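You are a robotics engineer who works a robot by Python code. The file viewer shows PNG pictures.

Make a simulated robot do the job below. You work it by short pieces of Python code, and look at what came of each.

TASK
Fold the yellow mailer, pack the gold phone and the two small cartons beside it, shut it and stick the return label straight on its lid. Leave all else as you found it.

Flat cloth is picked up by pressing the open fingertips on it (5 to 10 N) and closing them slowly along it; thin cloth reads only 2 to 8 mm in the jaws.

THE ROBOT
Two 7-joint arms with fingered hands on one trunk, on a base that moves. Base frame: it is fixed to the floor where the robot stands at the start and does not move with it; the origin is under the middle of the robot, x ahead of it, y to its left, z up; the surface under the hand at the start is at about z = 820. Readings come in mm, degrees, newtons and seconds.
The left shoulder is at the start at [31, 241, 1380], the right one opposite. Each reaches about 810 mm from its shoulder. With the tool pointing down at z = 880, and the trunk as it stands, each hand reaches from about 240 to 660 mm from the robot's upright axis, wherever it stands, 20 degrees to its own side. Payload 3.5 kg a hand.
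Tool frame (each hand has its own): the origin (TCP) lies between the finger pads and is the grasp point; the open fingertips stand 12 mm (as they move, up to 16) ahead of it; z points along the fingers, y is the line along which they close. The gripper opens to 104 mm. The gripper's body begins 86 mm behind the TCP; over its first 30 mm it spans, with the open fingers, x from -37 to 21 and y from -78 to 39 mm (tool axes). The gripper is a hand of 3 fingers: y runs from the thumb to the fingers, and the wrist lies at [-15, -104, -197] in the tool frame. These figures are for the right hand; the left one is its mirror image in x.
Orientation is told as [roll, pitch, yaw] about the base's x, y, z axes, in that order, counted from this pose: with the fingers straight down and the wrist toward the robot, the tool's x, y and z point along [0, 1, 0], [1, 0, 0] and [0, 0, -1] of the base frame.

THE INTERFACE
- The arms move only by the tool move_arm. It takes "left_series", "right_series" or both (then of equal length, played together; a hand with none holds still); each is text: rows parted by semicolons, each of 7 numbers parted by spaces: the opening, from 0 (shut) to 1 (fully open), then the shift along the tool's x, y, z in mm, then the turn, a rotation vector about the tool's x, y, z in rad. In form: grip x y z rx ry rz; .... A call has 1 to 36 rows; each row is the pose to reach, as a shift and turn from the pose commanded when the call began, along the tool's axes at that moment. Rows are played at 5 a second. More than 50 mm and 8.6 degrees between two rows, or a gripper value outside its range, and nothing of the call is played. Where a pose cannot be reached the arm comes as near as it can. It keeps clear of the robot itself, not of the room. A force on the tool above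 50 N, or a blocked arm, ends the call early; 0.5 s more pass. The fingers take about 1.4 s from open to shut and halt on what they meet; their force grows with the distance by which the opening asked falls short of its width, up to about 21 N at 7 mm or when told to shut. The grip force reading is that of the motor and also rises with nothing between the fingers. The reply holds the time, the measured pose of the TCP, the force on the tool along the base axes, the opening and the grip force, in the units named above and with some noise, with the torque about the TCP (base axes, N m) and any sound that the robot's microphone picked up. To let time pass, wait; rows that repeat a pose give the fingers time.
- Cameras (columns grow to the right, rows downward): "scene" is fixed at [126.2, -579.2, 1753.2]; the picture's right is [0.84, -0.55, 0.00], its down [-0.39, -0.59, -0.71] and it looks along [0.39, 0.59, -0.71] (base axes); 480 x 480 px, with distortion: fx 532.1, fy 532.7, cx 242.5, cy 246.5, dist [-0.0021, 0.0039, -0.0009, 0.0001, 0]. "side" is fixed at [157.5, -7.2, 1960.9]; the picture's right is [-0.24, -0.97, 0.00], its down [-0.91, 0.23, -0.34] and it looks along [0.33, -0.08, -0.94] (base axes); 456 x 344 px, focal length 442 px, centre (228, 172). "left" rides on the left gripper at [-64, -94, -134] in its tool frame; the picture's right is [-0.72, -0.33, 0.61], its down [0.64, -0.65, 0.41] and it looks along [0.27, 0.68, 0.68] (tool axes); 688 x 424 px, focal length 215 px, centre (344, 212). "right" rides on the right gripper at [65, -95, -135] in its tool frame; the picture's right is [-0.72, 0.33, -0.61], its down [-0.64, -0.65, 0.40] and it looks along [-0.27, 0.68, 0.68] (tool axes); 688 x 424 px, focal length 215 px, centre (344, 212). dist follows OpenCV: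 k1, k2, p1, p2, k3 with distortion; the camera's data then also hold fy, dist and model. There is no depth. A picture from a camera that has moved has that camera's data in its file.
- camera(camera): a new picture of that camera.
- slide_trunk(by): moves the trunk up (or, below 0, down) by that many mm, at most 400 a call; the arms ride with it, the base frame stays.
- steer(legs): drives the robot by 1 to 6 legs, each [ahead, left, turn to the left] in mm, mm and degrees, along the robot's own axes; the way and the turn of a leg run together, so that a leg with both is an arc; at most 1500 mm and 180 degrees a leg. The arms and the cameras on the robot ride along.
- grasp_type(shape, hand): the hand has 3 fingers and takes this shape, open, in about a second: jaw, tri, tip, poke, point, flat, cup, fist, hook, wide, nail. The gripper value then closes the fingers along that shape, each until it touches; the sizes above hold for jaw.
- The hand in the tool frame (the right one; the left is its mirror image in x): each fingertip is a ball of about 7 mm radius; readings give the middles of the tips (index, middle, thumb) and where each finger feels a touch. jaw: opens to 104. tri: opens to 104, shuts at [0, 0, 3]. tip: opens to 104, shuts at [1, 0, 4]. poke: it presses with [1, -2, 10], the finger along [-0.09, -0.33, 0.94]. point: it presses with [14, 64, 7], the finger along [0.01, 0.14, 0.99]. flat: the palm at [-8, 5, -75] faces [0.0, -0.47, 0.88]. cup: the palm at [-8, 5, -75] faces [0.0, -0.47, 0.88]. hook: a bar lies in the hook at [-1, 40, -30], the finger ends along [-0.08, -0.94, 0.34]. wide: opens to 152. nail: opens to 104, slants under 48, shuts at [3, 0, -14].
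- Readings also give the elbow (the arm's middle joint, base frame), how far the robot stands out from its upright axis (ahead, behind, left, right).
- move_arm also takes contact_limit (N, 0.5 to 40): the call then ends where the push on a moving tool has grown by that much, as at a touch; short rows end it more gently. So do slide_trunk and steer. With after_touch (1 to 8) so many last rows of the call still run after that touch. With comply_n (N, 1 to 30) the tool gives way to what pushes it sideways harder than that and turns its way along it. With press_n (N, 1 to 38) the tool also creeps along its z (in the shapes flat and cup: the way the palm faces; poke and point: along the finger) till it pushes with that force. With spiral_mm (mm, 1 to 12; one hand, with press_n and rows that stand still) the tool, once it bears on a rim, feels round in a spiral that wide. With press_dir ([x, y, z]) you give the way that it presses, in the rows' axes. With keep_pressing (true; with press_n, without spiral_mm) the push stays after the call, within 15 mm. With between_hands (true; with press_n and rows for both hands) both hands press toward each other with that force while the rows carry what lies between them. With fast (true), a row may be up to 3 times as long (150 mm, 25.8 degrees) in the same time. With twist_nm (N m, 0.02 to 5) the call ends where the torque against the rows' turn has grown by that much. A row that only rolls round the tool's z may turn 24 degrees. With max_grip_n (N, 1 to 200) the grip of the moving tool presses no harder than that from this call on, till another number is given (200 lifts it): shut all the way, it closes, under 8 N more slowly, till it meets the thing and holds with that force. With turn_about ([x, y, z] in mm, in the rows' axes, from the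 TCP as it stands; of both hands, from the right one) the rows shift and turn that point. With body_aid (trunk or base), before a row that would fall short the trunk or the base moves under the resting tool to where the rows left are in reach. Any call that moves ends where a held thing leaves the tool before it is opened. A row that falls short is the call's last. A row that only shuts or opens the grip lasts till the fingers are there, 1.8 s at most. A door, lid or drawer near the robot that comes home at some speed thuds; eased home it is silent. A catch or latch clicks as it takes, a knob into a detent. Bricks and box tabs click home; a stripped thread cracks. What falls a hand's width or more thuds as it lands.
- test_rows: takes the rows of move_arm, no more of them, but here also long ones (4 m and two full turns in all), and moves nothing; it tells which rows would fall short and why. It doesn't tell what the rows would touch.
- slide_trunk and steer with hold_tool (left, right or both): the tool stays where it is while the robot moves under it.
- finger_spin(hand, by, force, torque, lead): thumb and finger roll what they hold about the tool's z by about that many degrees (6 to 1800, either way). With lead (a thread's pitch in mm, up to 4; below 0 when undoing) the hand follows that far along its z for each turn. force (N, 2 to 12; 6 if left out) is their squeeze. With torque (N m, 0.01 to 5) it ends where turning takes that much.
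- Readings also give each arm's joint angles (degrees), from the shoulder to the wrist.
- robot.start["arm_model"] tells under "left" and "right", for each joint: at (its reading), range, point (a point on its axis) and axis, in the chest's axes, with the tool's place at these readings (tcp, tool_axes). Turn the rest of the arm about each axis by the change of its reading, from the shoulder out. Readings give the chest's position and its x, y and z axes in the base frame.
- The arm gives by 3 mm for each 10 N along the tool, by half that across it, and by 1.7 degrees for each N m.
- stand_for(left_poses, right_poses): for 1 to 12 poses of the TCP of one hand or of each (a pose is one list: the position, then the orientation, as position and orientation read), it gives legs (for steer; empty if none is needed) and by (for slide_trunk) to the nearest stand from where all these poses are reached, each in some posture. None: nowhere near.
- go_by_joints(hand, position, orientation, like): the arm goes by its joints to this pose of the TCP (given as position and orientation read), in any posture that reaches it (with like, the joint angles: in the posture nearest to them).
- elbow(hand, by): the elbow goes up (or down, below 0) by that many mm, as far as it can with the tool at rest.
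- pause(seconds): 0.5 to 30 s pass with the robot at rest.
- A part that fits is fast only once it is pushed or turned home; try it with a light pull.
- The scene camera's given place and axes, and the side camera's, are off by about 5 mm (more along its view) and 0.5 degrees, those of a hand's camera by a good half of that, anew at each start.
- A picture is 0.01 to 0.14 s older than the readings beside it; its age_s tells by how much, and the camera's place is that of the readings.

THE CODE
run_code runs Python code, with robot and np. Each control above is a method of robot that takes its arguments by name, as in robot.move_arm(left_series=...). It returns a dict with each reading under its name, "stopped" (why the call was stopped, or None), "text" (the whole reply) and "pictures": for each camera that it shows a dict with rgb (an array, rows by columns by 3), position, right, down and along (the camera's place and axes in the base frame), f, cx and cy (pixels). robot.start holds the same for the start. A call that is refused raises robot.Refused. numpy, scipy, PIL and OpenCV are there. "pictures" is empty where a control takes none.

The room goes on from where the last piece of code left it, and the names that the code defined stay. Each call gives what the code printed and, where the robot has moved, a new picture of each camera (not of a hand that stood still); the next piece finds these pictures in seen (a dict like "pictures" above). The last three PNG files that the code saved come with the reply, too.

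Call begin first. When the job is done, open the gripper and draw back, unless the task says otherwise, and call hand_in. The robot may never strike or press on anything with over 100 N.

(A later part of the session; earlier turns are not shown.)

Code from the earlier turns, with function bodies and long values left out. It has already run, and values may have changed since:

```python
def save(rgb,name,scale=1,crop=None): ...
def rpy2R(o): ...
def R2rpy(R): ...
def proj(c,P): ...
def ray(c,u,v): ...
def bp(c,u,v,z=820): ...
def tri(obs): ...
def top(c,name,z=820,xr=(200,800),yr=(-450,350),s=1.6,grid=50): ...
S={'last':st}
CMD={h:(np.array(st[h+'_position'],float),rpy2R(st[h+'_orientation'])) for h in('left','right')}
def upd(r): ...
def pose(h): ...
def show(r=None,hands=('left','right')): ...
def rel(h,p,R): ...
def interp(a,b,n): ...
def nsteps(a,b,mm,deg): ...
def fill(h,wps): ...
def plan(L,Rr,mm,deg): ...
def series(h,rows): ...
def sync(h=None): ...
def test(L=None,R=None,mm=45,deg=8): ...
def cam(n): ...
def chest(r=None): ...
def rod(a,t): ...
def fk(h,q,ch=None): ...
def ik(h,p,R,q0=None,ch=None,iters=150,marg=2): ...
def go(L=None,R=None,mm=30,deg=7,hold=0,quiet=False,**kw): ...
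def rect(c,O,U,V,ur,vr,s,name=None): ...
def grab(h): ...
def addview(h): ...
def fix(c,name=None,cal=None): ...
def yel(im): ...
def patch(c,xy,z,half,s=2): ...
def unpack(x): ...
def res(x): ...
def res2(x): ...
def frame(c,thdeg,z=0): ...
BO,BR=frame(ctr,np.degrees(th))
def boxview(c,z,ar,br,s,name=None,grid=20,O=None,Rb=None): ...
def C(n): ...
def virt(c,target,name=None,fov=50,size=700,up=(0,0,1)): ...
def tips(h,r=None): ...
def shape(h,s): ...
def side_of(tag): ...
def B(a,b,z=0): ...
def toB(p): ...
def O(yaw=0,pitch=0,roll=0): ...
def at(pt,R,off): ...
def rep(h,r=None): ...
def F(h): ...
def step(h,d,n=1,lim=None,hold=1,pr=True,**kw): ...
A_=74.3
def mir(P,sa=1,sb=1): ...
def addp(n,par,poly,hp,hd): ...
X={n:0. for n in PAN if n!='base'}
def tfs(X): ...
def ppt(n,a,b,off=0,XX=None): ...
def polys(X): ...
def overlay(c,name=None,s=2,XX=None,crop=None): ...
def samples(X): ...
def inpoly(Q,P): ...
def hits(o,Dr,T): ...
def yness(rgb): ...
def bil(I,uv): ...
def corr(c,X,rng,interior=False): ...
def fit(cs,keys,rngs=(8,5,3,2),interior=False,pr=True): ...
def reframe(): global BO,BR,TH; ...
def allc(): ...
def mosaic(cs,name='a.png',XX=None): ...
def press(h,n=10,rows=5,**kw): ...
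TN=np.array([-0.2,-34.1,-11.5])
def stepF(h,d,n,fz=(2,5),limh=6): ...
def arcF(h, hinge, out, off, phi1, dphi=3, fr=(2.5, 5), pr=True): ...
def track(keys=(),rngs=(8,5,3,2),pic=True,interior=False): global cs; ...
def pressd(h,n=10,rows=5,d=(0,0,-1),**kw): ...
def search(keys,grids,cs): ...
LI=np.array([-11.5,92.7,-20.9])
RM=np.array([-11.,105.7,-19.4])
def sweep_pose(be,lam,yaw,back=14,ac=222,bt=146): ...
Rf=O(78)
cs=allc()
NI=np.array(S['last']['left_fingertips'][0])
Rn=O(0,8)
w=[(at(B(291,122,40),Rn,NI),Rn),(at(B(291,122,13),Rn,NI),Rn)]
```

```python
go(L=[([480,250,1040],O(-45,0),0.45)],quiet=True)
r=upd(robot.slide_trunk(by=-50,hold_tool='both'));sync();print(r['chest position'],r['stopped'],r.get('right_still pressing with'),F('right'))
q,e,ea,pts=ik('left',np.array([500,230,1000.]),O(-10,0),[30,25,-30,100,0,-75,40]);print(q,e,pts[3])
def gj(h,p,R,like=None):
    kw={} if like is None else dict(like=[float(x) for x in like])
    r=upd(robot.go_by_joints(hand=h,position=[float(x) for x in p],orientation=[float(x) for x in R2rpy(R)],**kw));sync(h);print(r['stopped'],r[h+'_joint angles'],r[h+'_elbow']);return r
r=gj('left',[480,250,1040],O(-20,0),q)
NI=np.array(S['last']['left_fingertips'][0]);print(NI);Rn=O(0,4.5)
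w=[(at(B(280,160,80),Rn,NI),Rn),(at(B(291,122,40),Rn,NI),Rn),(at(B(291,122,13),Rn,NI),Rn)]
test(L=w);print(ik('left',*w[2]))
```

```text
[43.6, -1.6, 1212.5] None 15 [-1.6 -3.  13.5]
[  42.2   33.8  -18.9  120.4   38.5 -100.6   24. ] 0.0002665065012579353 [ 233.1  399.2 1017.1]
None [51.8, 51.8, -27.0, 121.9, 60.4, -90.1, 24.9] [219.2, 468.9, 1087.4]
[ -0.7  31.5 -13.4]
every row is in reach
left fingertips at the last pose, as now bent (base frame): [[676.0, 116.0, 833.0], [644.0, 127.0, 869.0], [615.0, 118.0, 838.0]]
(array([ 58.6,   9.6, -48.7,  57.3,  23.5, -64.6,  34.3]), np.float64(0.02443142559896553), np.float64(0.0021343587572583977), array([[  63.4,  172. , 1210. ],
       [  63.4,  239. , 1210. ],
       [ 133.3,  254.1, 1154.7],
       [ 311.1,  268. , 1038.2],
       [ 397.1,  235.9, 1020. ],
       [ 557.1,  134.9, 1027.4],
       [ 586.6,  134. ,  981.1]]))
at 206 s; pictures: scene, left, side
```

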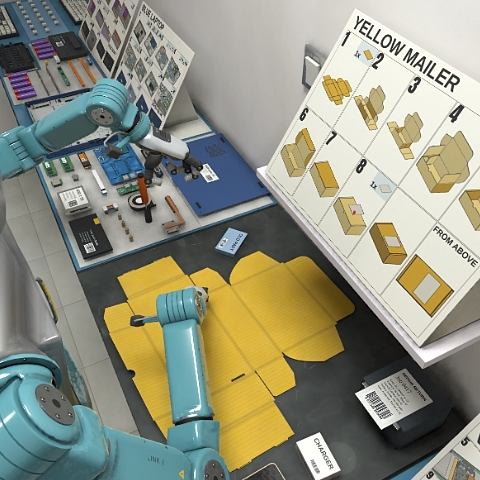

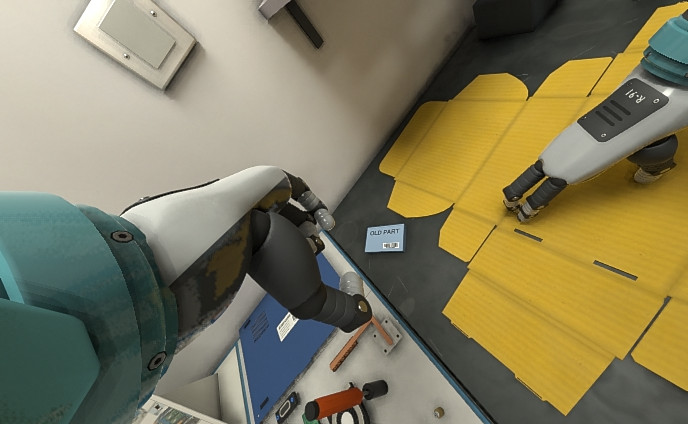

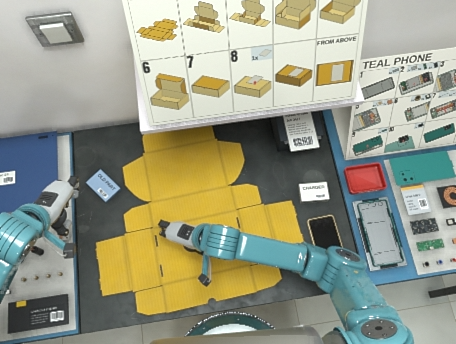

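```python
track(['front'],pic=False);reframe()
go(L=[(B(150,200,120),O(-10,0)),(at(B(270,170,60),Rn,NI),Rn),(at(B(287,128,25),Rn,NI),Rn),(at(B(287,128,12),Rn,NI),Rn)],quiet=True,hold=2);rep('left')
r=step('left',[0,0,-1],9,lim=2.5);rep('left')
stepF('left',[-1.5,0],10,limh=4.5);rep('left');rep('right')
virt(C('left'),B(273,128,0),'a.png',fov=40)
```

```text
fit {'x': 382.4, 'y': 3.3, 'th': -1.7, 'front': 12.2} [221, 260, 235, 109] med 0.36
left tcp [252.7 129.6  -0.8] tips [[285.2, 128.6, 10.1], [252.9, 138.5, 45.7], [222.8, 129.0, 15.5]] F [-0.1 -0.  -1. ] op 47.9 {'left_mean force': [-0.09, -0.6, -0.26]}
 cmd [254.5 128.7   0.1] meas [252.6 130.4  -0.5] F [0.2 0.5 0.3] []
 cmd [254.5 128.7  -0.9] meas [253.4 130.9  -1.4] F [ 1.  -0.9  0. ] []
 cmd [254.5 128.7  -1.9] meas [254.5 130.7  -2.7] F [-0.5 -1.3 -0.2] []
 cmd [254.5 128.7  -2.9] meas [253.7 130.3  -3.5] F [ 0.  -0.1  0.6] []
 cmd [254.5 128.7  -3.9] meas [254.5 129.2  -3.9] F [1.  0.1 0.4] []
 cmd [254.5 128.7  -4.9] meas [254.6 129.2  -4.4] F [-0.   0.3  1.9] [[[-5.0, 27.1, -6.7], None, None]]
 cmd [254.5 128.7  -5.9] meas [255.5 129.3  -5.7] F [ 0.2 -1.2  4.3] [[[-5.3, 25.9, -6.7], None, None]]
left tcp [255.5 129.3  -5.7] tips [[286.1, 128.1, 5.8], [255.3, 138.3, 40.8], [225.5, 128.8, 10.4]] F [ 0.2 -1.2  4.3] op 47.1 {'left_touch': [[-5.3, 25.9, -6.7], None, None]}
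 cmd [253.  128.7  -5.9] meas [253.5 130.   -4.2] F [-0.6 -0.7  5.2] [[[-3.9, 28.4, -5.7], None, None]]
 cmd [251.5 128.7  -5.4] meas [252.9 131.   -4.3] F [ 1.2 -0.7  4.6] [[[-3.9, 28.9, -5.5], None, None]]
 cmd [250.  128.7  -5.4] meas [251.3 130.7  -4. ] F [ 1.4 -0.4  3.1] [[[-3.3, 28.2, -6.6], None, None]]
  !! left off by 3.6 mm 0.5 deg [2.3 2.7 0.8]
 cmd [248.5 128.7  -5.4] meas [250.8 131.4  -4.6] F [ 2.1 -0.3  3.4] [[[-3.6, 27.2, -5.9], None, None]]
 cmd [247.  128.7  -5.4] meas [246.8 130.5  -4. ] F [ 0.1 -1.1  2.6] [[[-3.9, 27.1, -6.7], None, None]]
 cmd [245.5 128.7  -5.4] meas [246.2 130.5  -4.6] F [ 0.6 -0.5  4. ] [[[-3.3, 28.1, -6.1], None, None]]
 cmd [244.  128.7  -5.4] meas [244.6 130.9  -4.4] F [ 3.6 -1.   1.3] [[[-4.5, 27.8, -7.6], None, None]]
 cmd [242.5 128.7  -5.9] meas [243.5 130.1  -3.7] F [ 4.8 -0.5  3.5] [[[-3.9, 29.0, -6.5], None, None]]
left tcp [243.5 130.1  -3.7] tips [[276.3, 129.2, 8.3], [243.3, 138.9, 42.9], [213.5, 129.5, 12.4]] F [ 4.8 -0.5  3.5] op 48.8 {'left_touch': [[-3.9, 29.0, -6.5], None, None]}
right tcp [17.7 40.5 11.7] tips [[50.8, 89.1, 9.6], [64.0, 78.5, 8.8], [-19.3, -2.5, 9.6]] F [-1.1 -0.4 15.9] op 90.6 {'right_touch': [None, [-9.1, 62.4, 11.3], [4.6, -61.3, 7.6]]}
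at 230 s; pictures: scene, left, side, a.png
```

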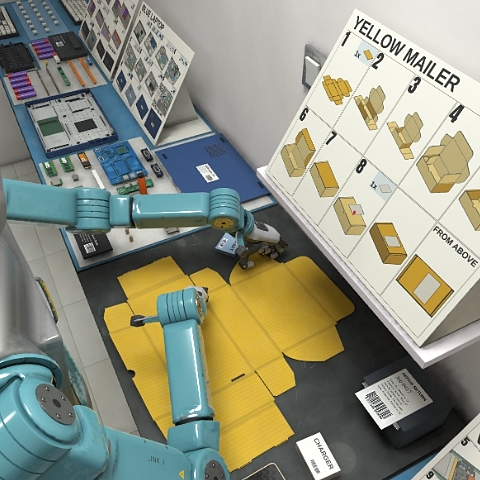

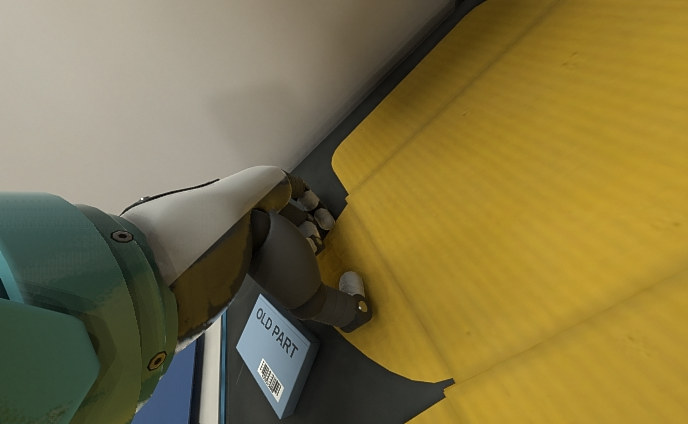

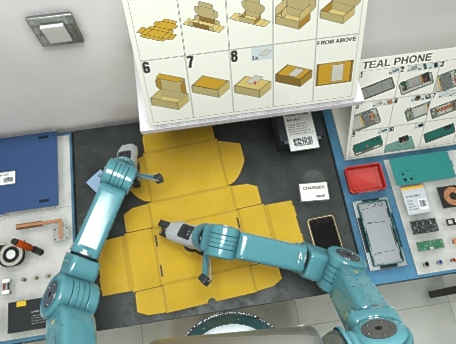

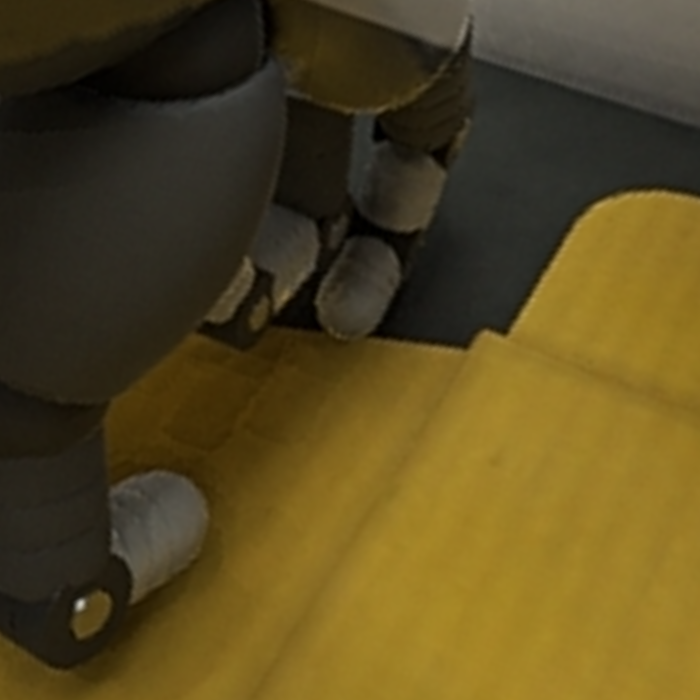

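```python
NE=np.array([-3.9,28,-6.5])
arcF('left',B(A_,0,1),BR[:,0],NE,6,dphi=0.8,fr=(3.5,5.5))
X['back']=3;X['lid']=3;track(['front','back','lid','dustL'],(10,8,5,3,2))
```

```text
phi -1 rad 196.7 Fr 4.8 Ft 3.6 [[-3.9, 29.0, -6.5], None, None]
  phi 0 rad 196.7 Fr 5.8 Ft -0.5 [[-4.2, 28.2, -6.8], None, None]
  phi 1 rad 197.4 Fr 6.1 Ft -0.1 [[-3.9, 27.6, -7.7], None, None]
  phi 2 rad 198.1 Fr 4.7 Ft -0.6 [[-3.6, 26.9, -6.3], None, None]
  phi 2 rad 198.1 Fr 2.6 Ft -0.8 [[-3.9, 27.3, -7.0], None, None]
  phi 3 rad 197.4 Fr 3.7 Ft -0.9 [[-2.7, 27.1, -6.5], None, None]
  phi 4 rad 197.4 Fr 3.1 Ft 0.3 [[-4.1, 28.0, -6.6], None, None]
  phi 5 rad 196.7 Fr 2.5 Ft -0.8 [[-4.2, 28.1, -6.6], None, None]
  phi 6 rad 196.0 Fr 5.8 Ft -0.1 [[-3.9, 29.1, -7.4], None, None]
fit {'x': 382.0, 'y': 2.2, 'th': -1.3, 'front': 10.3, 'back': 3.2, 'lid': 4.0, 'dustL': 7.1} [196, 259, 41, 110] med 0.23
at 244 s; pictures: scene, left, side, a.png
```

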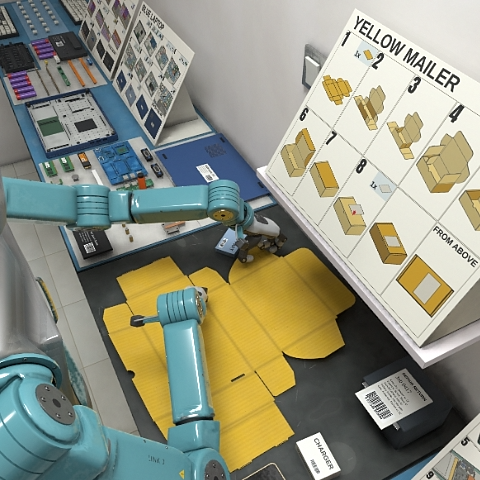

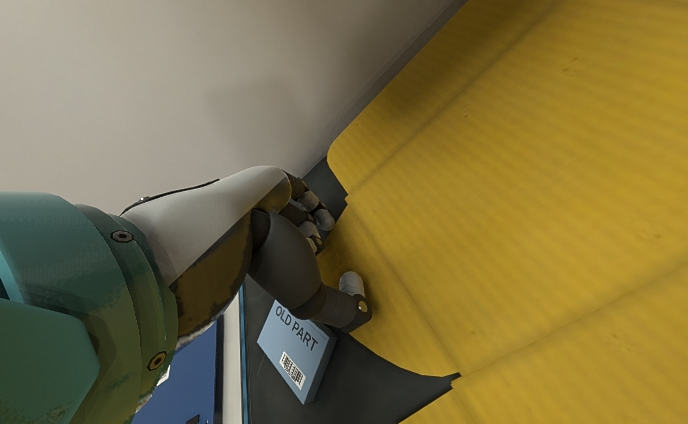

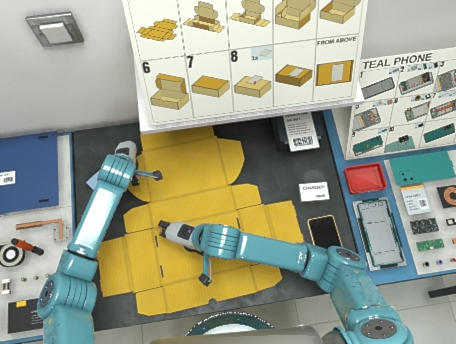

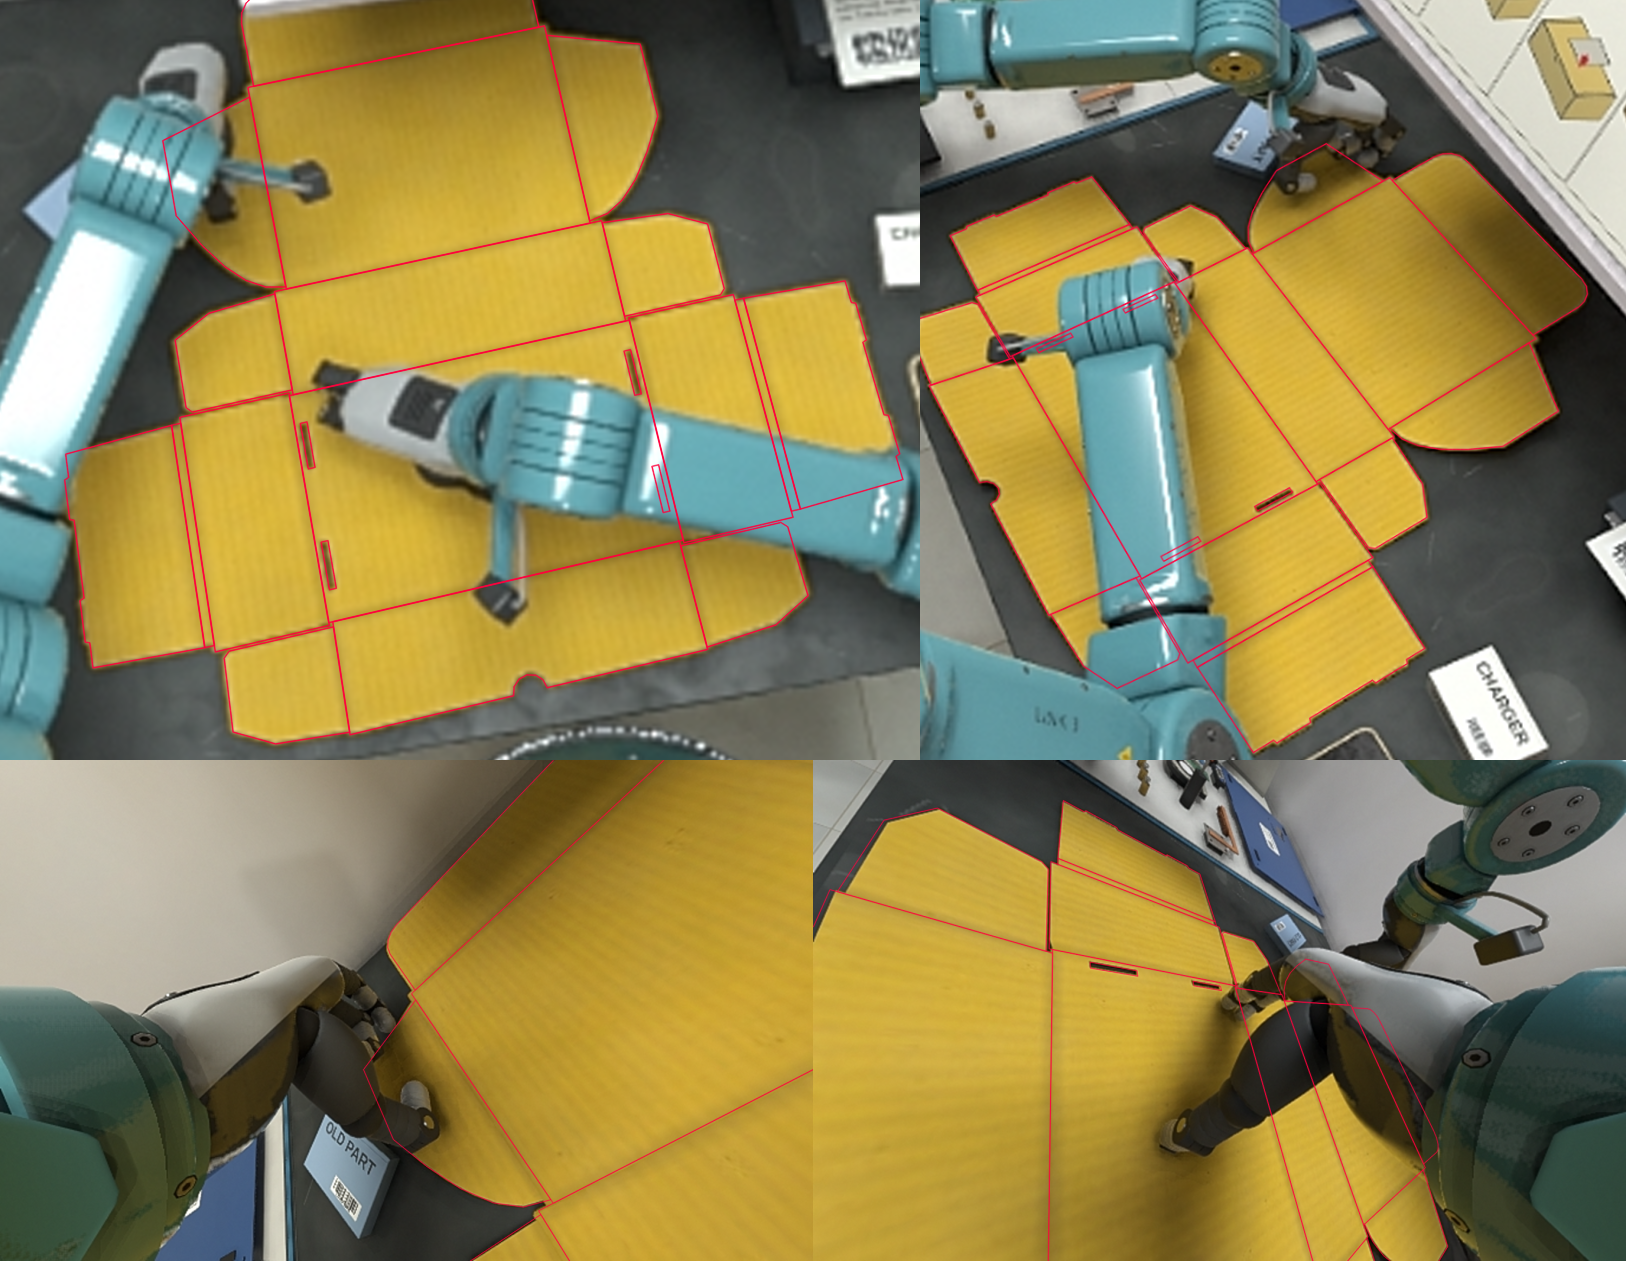

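```python
arcF('left',B(A_,0,1),BR[:,0],NE,35,dphi=1.5,fr=(2.3,4.2))
X['back']=23;X['lid']=18;X['dustL']=10;track(['front','back','lid','dustL','tuck'],(14,10,8,5,3,2))
```

```text
phi 6 rad 196.7 Fr 4.4 Ft -1.1 [[-4.0, 26.6, -6.4], None, None]
  phi 8 rad 197.4 Fr 4.0 Ft -0.9 [[-4.4, 27.6, -6.0], None, None]
  phi 9 rad 197.4 Fr 4.0 Ft -1.6 [[-4.5, 26.6, -6.1], None, None]
  phi 11 rad 197.4 Fr 3.2 Ft -0.6 [[-4.5, 27.2, -6.0], None, None]
  phi 12 rad 197.4 Fr 3.7 Ft -1.1 [[-3.5, 27.0, -5.8], None, None]
lost at 13.941387844154319
fit {'x': 382.1, 'y': 2.2, 'th': -1.4, 'front': 10.3, 'back': -0.4, 'lid': 0.9, 'dustL': 2.7, 'tuck': 65.3} [223, 249, 27, 116] med 0.25
at 254 s; pictures: scene, left, side, a.png
```

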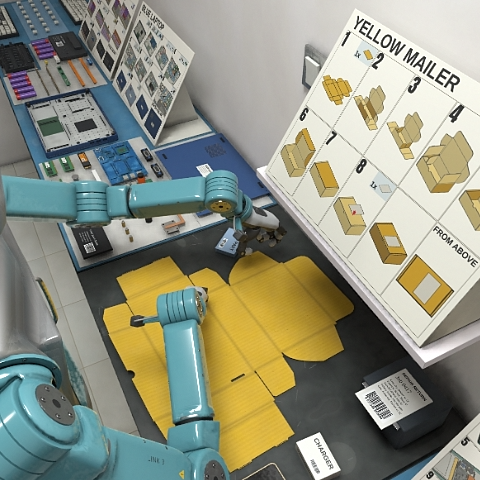

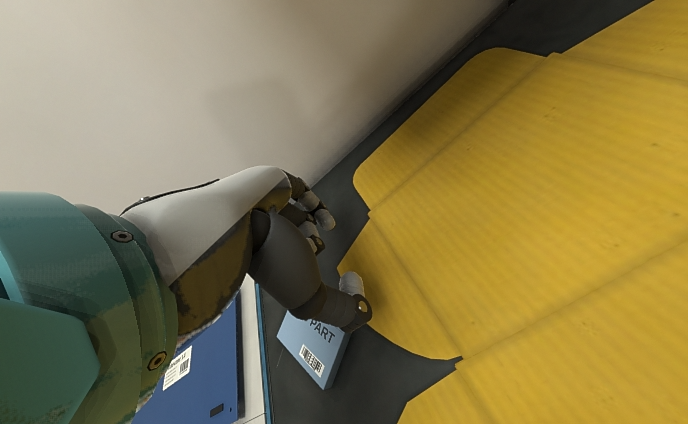

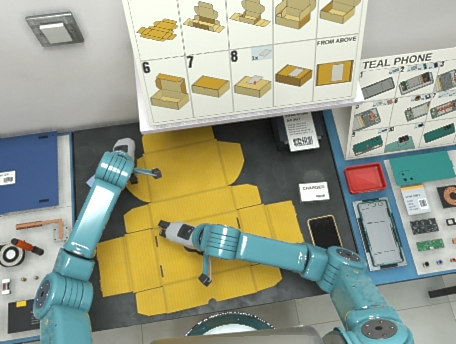

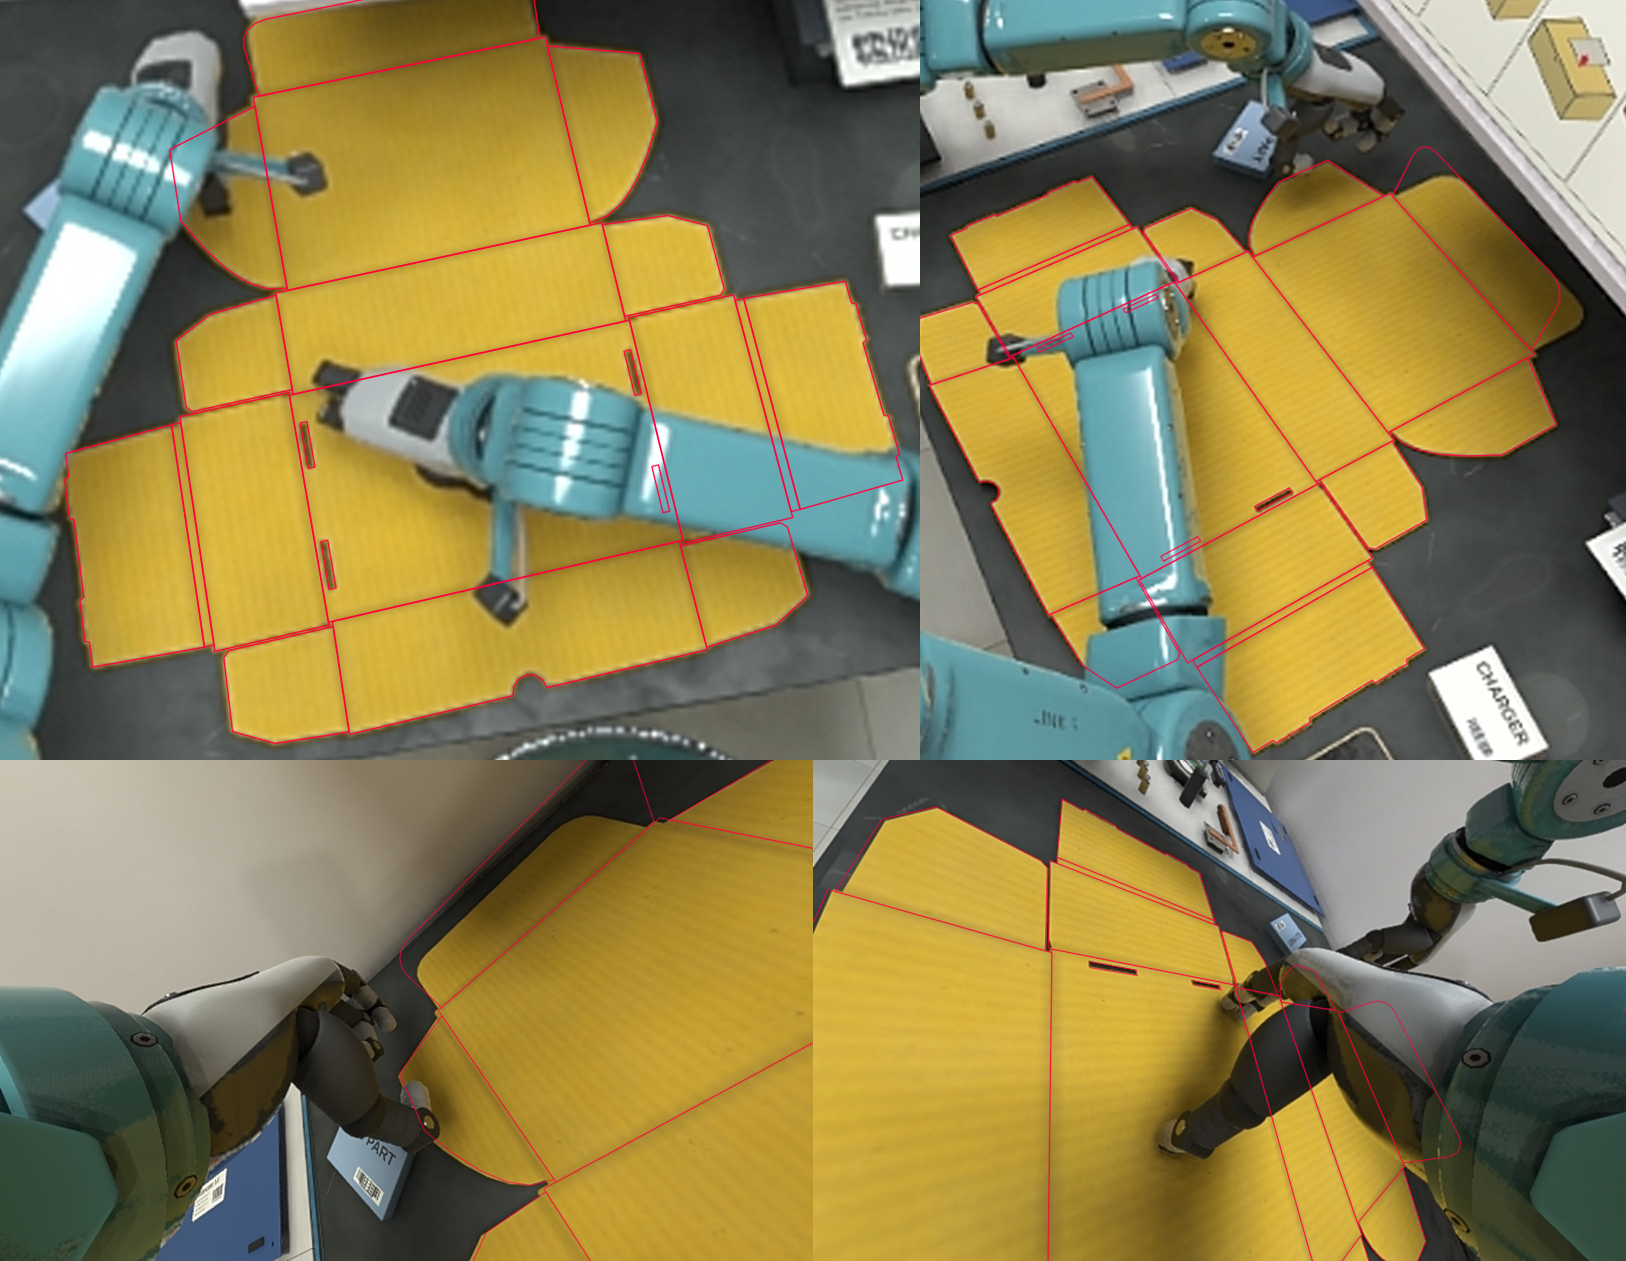

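```python
X.update(back=0,lid=0,dustL=0,tuck=0);fit(cs,['x','y','th']);reframe()
press('right',20,5)
Rn=O(8,10)
go(L=[(at(B(285,126,45),Rn,NI),Rn),(at(B(285,126,10),Rn,NI),Rn)],quiet=True,hold=2);rep('left')
r=step('left',[0,0,-1],9,lim=4);rep('left')
stepF('left',[-1.5,0],12,fz=(4.5,7.5),limh=9);rep('left');rep('right')
virt(C('left'),B(273,128,0),'a.png',fov=30)
```

```text
fit {'x': 382.2, 'y': 2.2, 'th': -1.4} [210, 267, 44, 118] med 0.24
right tcp [16.9 42.  11.9] tips [[50.3, 90.4, 10.0], [63.2, 80.2, 9.4], [-19.7, 0.4, 10.0]] F [-1.8 -1.9 19.3] op 91.1 {'right_mean force': [-1.33, -1.41, 18.87], 'right_touch': [None, [-9.1, 62.3, 11.3], [5.7, -61.8, 7.9]]}
left tcp [251.8 124.6   1.6] tips [[283.3, 127.4, 9.9], [255.2, 133.8, 48.0], [224.0, 119.9, 20.7]] F [0.3 0.4 0.1] op 47.8 {'left_mean force': [0.11, 0.25, -0.29]}
 cmd [251.9 122.1   1.3] meas [251.5 123.7   0.1] F [-0.1  0.7  0. ] []
  !! left off by 3.2 mm 0.5 deg [-1.4  2.8 -0.3]
 cmd [251.9 122.1   0.3] meas [250.5 124.9   0. ] F [-0.   0.2  0.8] []
 cmd [251.9 122.1  -0.7] meas [250.8 123.8  -1.1] F [-0.1  0.5  0. ] []
 cmd [251.9 122.1  -1.7] meas [250.6 123.9  -1.2] F [-0.   0.3  0.3] [[[-5.4, 27.1, -5.4], None, None]]
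 cmd [251.9 122.1  -2.7] meas [251.8 123.6  -2.2] F [-1.2  0.1  2.3] [[[-3.3, 28.0, -7.6], None, None]]
  !! left off by 3.0 mm 0.3 deg [-0.1  2.5  1.6]
 cmd [251.9 122.1  -3.7] meas [251.8 124.6  -2.1] F [-0.1 -0.6  3.9] [[[-3.9, 29.8, -7.4], None, None]]
  !! left off by 3.5 mm 0.6 deg [-0.1  2.3  2.6]
 cmd [251.9 122.1  -4.7] meas [251.8 124.4  -2.1] F [-1.8  0.3  6.8] [[[-4.5, 27.1, -7.0], None, None]]
left tcp [251.8 124.4  -2.1] tips [[283.2, 127.2, 6.4], [254.8, 133.5, 44.3], [223.8, 119.7, 16.8]] F [-1.8  0.3  6.8] op 48.1 {'left_touch': [[-4.5, 27.1, -7.0], None, None]}
 cmd [250.4 122.1  -4.7] meas [251.5 122.1  -3. ] F [1.  1.2 7.3] [[[-3.8, 27.9, -5.6], None, None]]
  !! left off by 4.1 mm 0.7 deg [2.2 0.7 3.3]
 cmd [248.9 122.1  -4.7] meas [251.1 122.8  -1.4] F [1.7 0.3 7.2] [[[-3.4, 28.8, -6.7], None, None]]
 cmd [247.4 122.1  -4.7] meas [249.4 122.1  -3.1] F [ 2.1 -0.   4.1] [[[-4.0, 29.5, -6.4], None, None]]
  !! left off by 3.6 mm 0.7 deg [2.1 0.4 2.9]
 cmd [245.9 122.1  -5.2] meas [248.  122.5  -2.3] F [ 2.3 -0.   7.7] [[[-4.0, 26.9, -5.8], None, None]]
  !! left off by 3.6 mm 0.8 deg [ 1.8 -0.5  3. ]
 cmd [244.4 122.1  -4.7] meas [246.2 121.5  -1.7] F [2.1 0.4 6.4] [[[-3.5, 28.1, -7.2], None, None]]
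  !! left off by 4.0 mm 0.8 deg [ 1.9 -0.5  3.4]
 cmd [242.9 122.1  -4.7] meas [244.8 121.6  -1.3] F [ 3.8 -0.4  6.4] [[[-4.0, 28.2, -7.1], None, None]]
  !! left off by 4.9 mm 0.9 deg [ 3.3 -0.3  3.5]
 cmd [241.4 122.1  -4.7] meas [244.7 121.8  -1.2] F [ 6.3 -0.6  5.4] [[[-3.7, 28.5, -6.8], None, None]]
  !! left off by 5.8 mm 0.8 deg [4.6 0.9 3.3]
 cmd [239.9 122.1  -4.7] meas [244.5 123.1  -1.4] F [ 8.3 -1.2  5.7] [[[-3.4, 29.7, -6.9], None, None]]
  !! left off by 6.0 mm 0.8 deg [5.  0.2 3.2]
 cmd [238.4 122.1  -4.7] meas [243.4 122.4  -1.5] F [11.3  0.5  5.2] [[[-4.5, 29.5, -6.4], None, None]]
left tcp [243.4 122.4  -1.5] tips [[277.1, 126.6, 7.4], [246.2, 131.6, 44.9], [215.3, 117.8, 17.2]] F [11.3  0.5  5.2] op 48.6 {'left_touch': [[-4.5, 29.5, -6.4], None, None]}
right tcp [16.8 43.1 11.7] tips [[50.1, 91.5, 9.7], [63.7, 81.7, 9.9], [-20.5, -0.2, 9.1]] F [-4.7 -1.1 20. ] op 90.9 {'right_touch': [None, [-9.4, 61.3, 11.6], [4.2, -62.7, 8.3]]}
at 277 s; pictures: scene, left, side, a.png
```

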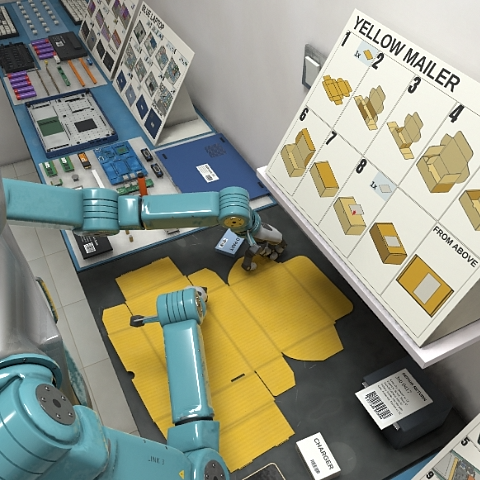

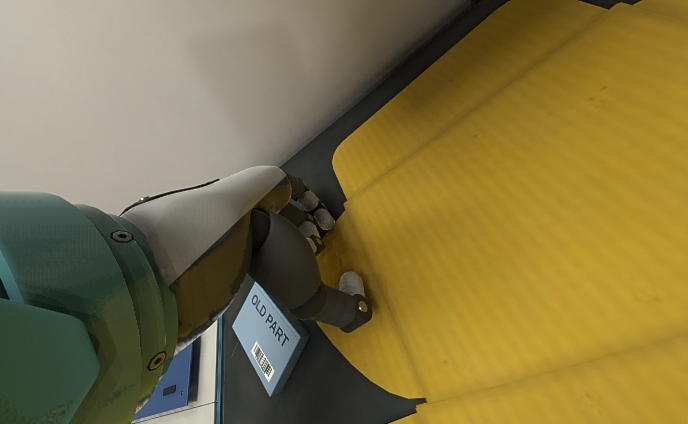

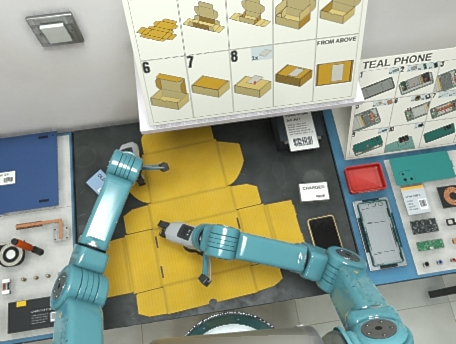

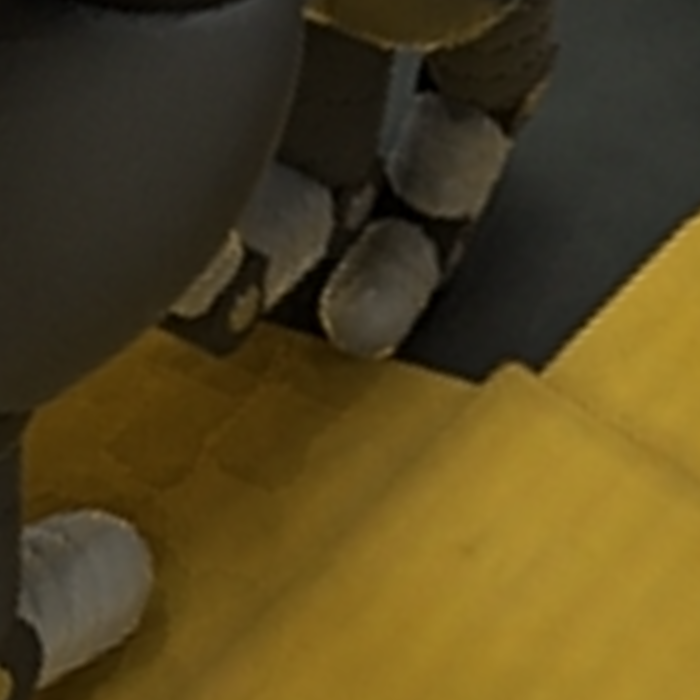

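```python
step('left',[1.0,0,1.7],2)
arcF('left',B(A_,0,1),BR[:,0],NE,30,dphi=1.5,fr=(3.5,5.0))
X['back']=13;X['lid']=10;X['dustL']=10;track(['back','lid','dustL'],(14,10,8,5,3,2))
```

```text
!! left off by 6.2 mm 0.6 deg [4.6 4.  0.6]
 cmd [239.4 122.1  -3. ] meas [243.9 126.2  -2.4] F [12.6  2.2  2.4] [[[-4.0, 26.6, -7.3], None, None]]
  !! left off by 5.4 mm 0.5 deg [ 3.4  4.1 -0.6]
 cmd [240.4 122.1  -1.3] meas [243.7 126.2  -1.9] F [11.2  2.3  0.1] [[[-4.8, 26.6, -7.5], None, None]]
  phi -0 rad 195.0 Fr 11.2 Ft 0.1 [[-4.8, 26.6, -7.5], None, None]
  phi 1 rad 195.7 Fr 9.6 Ft -0.9 [[-3.5, 26.9, -7.4], None, None]
  phi 3 rad 196.4 Fr 9.0 Ft -1.4 [[-3.6, 26.4, -7.2], None, None]
  phi 4 rad 197.1 Fr 6.1 Ft -0.6 [[-4.3, 27.0, -5.7], None, None]
  phi 6 rad 197.8 Fr 3.4 Ft -1.2 [[-3.9, 25.7, -7.3], None, None]
  phi 7 rad 197.1 Fr 3.4 Ft -2.0 [[-4.0, 28.3, -6.1], None, None]
  phi 9 rad 196.4 Fr 5.5 Ft -1.5 [[-4.4, 28.9, -6.4], None, None]
  phi 10 rad 197.1 Fr 5.9 Ft -1.5 [[-4.0, 28.0, -6.5], None, None]
  phi 12 rad 197.8 Fr 4.4 Ft -0.3 [[-3.5, 26.0, -6.4], None, None]
  phi 13 rad 197.8 Fr 3.0 Ft -1.0 [[-3.8, 28.0, -6.3], None, None]
  phi 15 rad 197.1 Fr 5.1 Ft -1.2 [[-4.1, 27.4, -5.9], None, None]
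  phi 16 rad 197.8 Fr 3.6 Ft -1.0 [[-4.8, 27.8, -6.3], None, None]
  phi 18 rad 197.8 Fr 4.5 Ft -1.7 [[-3.7, 26.9, -7.0], None, None]
  phi 19 rad 197.8 Fr 3.1 Ft -1.7 [[-4.2, 28.4, -5.6], None, None]
  phi 21 rad 197.1 Fr -0.3 Ft 0.8 None
lost at 22.268696446363414
fit {'x': 380.8, 'y': 2.6, 'th': -0.8, 'back': 0.4, 'lid': -0.8, 'dustL': 2.4} [209, 269, 86, 118] med 0.3
at 301 s; pictures: scene, left, side, a.png
```

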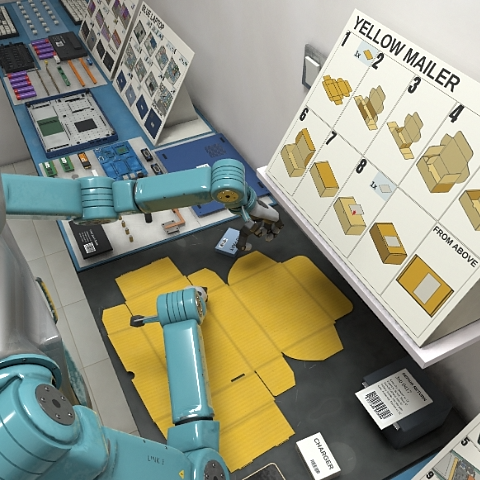

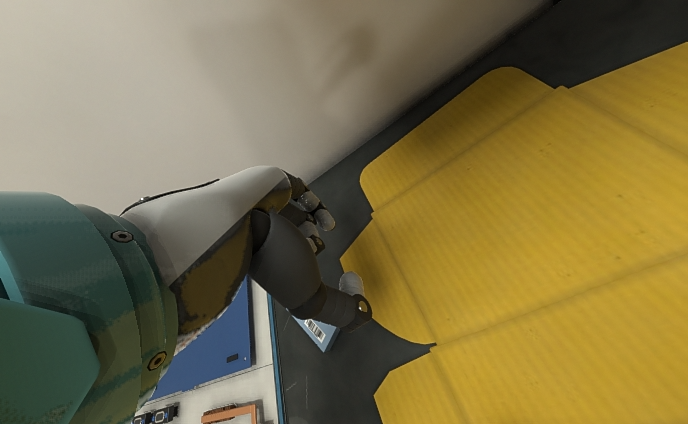

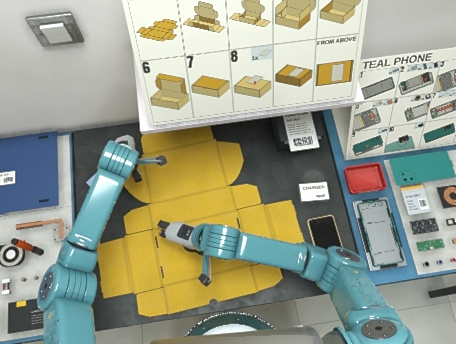

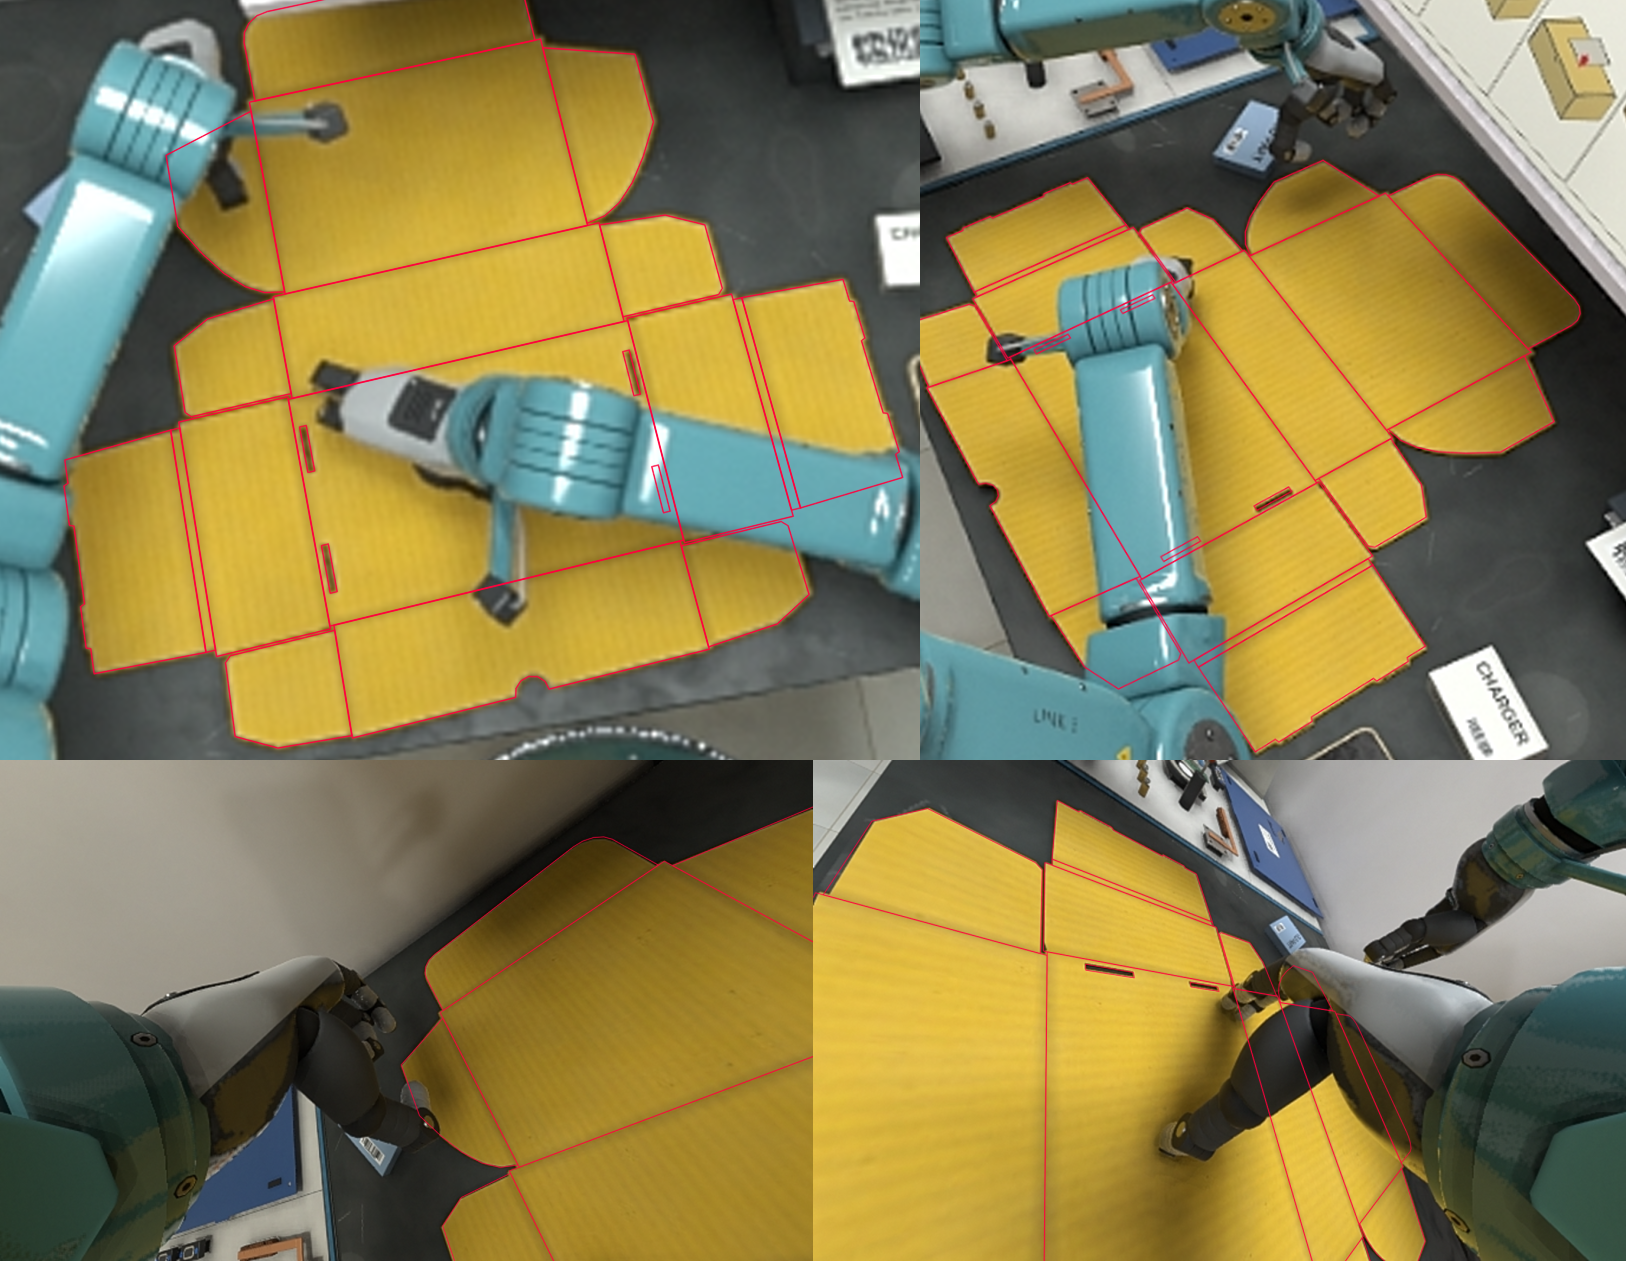

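```python
X.update(back=0,lid=0,dustL=0,tuck=0);fit(cs,['x','y','th','front']);reframe()
go(L=[(B(200,200,110),O(-15,0))],quiet=True)
sync('right');go(R=[(CMD['right'][0]+[0,0,30],),(B(-40,-20,70),O(50))],quiet=True)
shape('left','flat');shape('right','nail');go(R=[(None,None,0.5)],quiet=True,hold=2)
for yw in(35,50,65):
    Rn=O(yw,-12)
    test(R=[(at(B(-158,25,30),Rn,TN),Rn),(at(B(-158,25,9),Rn,TN),Rn),(at(B(-132,25,9),Rn,TN),Rn),(at(B(-125,25,90),Rn,TN),Rn),(at(B(-105,25,165),Rn,TN),Rn)])
W=[(at(B(190,205,100),O(-55),LI),O(-55)),(at(B(185,195,35),O(-55),LI),O(-55)),(at(B(205,146,10),O(-60),LI),O(-60))]+[sweep_pose(be,14,yw,-5) for be,yw in((20,-68),(40,-75),(60,-85),(80,-90),(100,-90),(120,-90))]
test(L=W)
```

```text
fit {'x': 380.7, 'y': 2.7, 'th': -0.8, 'front': 10.7} [207, 268, 81, 116] med 0.28
  !! right off by 8.8 mm 1.4 deg [ 2.2 -3.4 -7.8]
  !! right off by 9.0 mm 1.5 deg [ 2.4 -3.2 -8. ]
right hand would fall short: row 1, 2, 3, 4, 5 (row 1: the arm would meet the robot's body; short by 93.0 mm and 15.0 degrees; the last pose is in reach with the trunk moved by 150.0 mm; with body_aid the robot looks for a place from which the rows are in reach)
right fingertips at the last pose, as now bent (base frame): [[332.0, 67.0, 989.0], [302.0, 36.0, 1017.0], [279.0, 31.0, 978.0]]
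right hand would fall short: row 1, 2, 3, 4, 5 (row 1: the arm would meet the robot's body; short by 97.0 mm and 9.0 degrees; the last pose is in reach with the trunk moved by 150.0 mm; with body_aid the robot looks for a place from which the rows are in reach)
right fingertips at the last pose, as now bent (base frame): [[320.0, 79.0, 989.0], [300.0, 42.0, 1017.0], [279.0, 32.0, 978.0]]
right hand would fall short: row 1, 2, 3, 4, 5 (row 1: the arm would meet the robot's body; short by 100.0 mm and 14.0 degrees; the last pose is in reach with the trunk moved by 150.0 mm; with body_aid the robot looks for a place from which the rows are in reach)
right fingertips at the last pose, as now bent (base frame): [[306.0, 89.0, 989.0], [296.0, 47.0, 1017.0], [279.0, 32.0, 978.0]]
every row is in reach
left fingertips at the last pose, as now bent (base frame): [[364.0, 148.0, 937.0], [386.0, 137.0, 932.0], [336.0, 187.0, 960.0]]
at 310 s; pictures: scene, right, left, side
```

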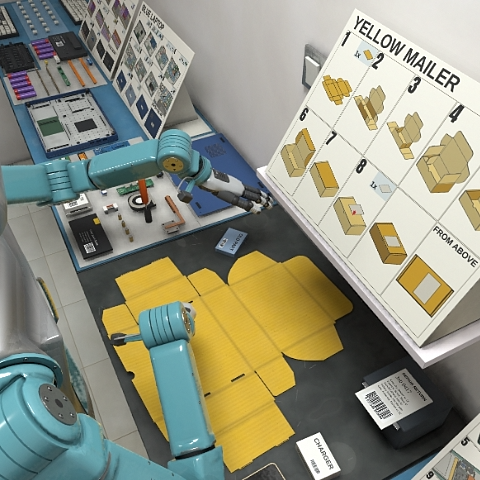

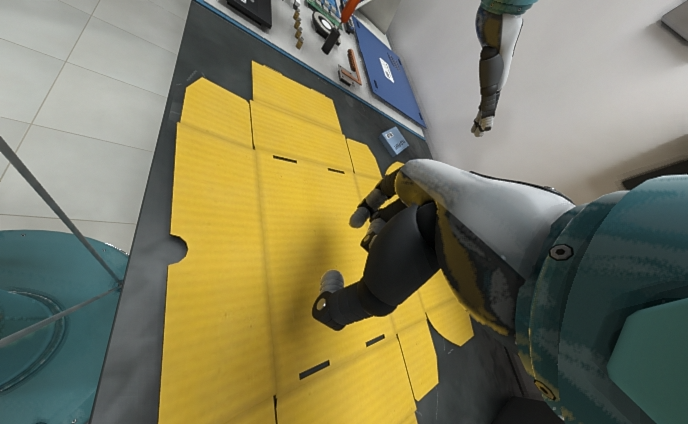

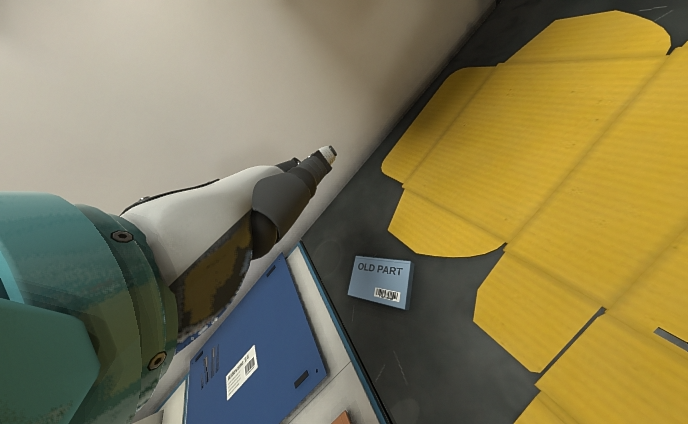

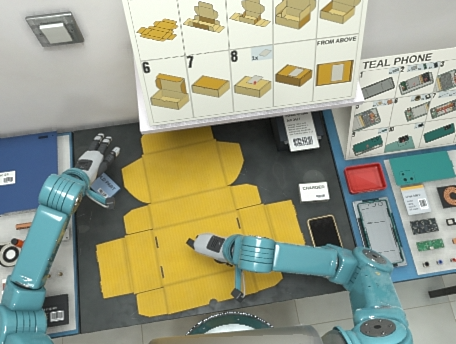

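```python
sync()
go(L=[(at(B(170,200,110),O(-35),LI),O(-35))],quiet=True)
r=upd(robot.slide_trunk(by=165,hold_tool='both'));sync();print(r['chest position'],r['stopped'],r['left_joint angles'],r['right_joint angles'])
for yw in(25,45):
    Rn=O(yw,-10)
    test(R=[(at(B(-158,25,30),Rn,TN),Rn),(at(B(-158,25,9),Rn,TN),Rn),(at(B(-132,25,9),Rn,TN),Rn),(at(B(-125,25,90),Rn,TN),Rn),(at(B(-105,25,165),Rn,TN),Rn)])
for yw in(-35,-45):
    test(L=[(at(B(165,190,60),O(yw),LI),O(yw)),(at(B(165,190,15),O(yw),LI),O(yw)),(at(B(205,140,12),O(yw),LI),O(yw))])
```

```text
[11.8, -1.0, 1377.1] None [26.5, 41.0, -39.8, 82.0, 58.0, -45.6, -17.9] [21.9, 24.3, -63.0, 101.1, 19.9, -54.2, 15.4]
right hand would fall short: row 5 (row 5: the arm would meet the robot's body; short by 22.0 mm and 0.0 degrees; the last pose is in reach with the trunk moved by 50.0 mm; with body_aid the robot looks for a place from which the rows are in reach)
right fingertips at the last pose, as now bent (base frame): [[335.0, 57.0, 998.0], [300.0, 31.0, 1027.0], [275.0, 29.0, 987.0]]
every row is in reach
right fingertips at the last pose, as now bent (base frame): [[322.0, 75.0, 998.0], [298.0, 39.0, 1027.0], [275.0, 29.0, 987.0]]
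every row is in reach
left fingertips at the last pose, as now bent (base frame): [[590.0, 139.0, 837.0], [611.0, 151.0, 832.0], [542.0, 138.0, 860.0]]
every row is in reach
left fingertips at the last pose, as now bent (base frame): [[590.0, 139.0, 837.0], [613.0, 147.0, 832.0], [542.0, 146.0, 860.0]]
at 315 s; pictures: scene, left, side
```

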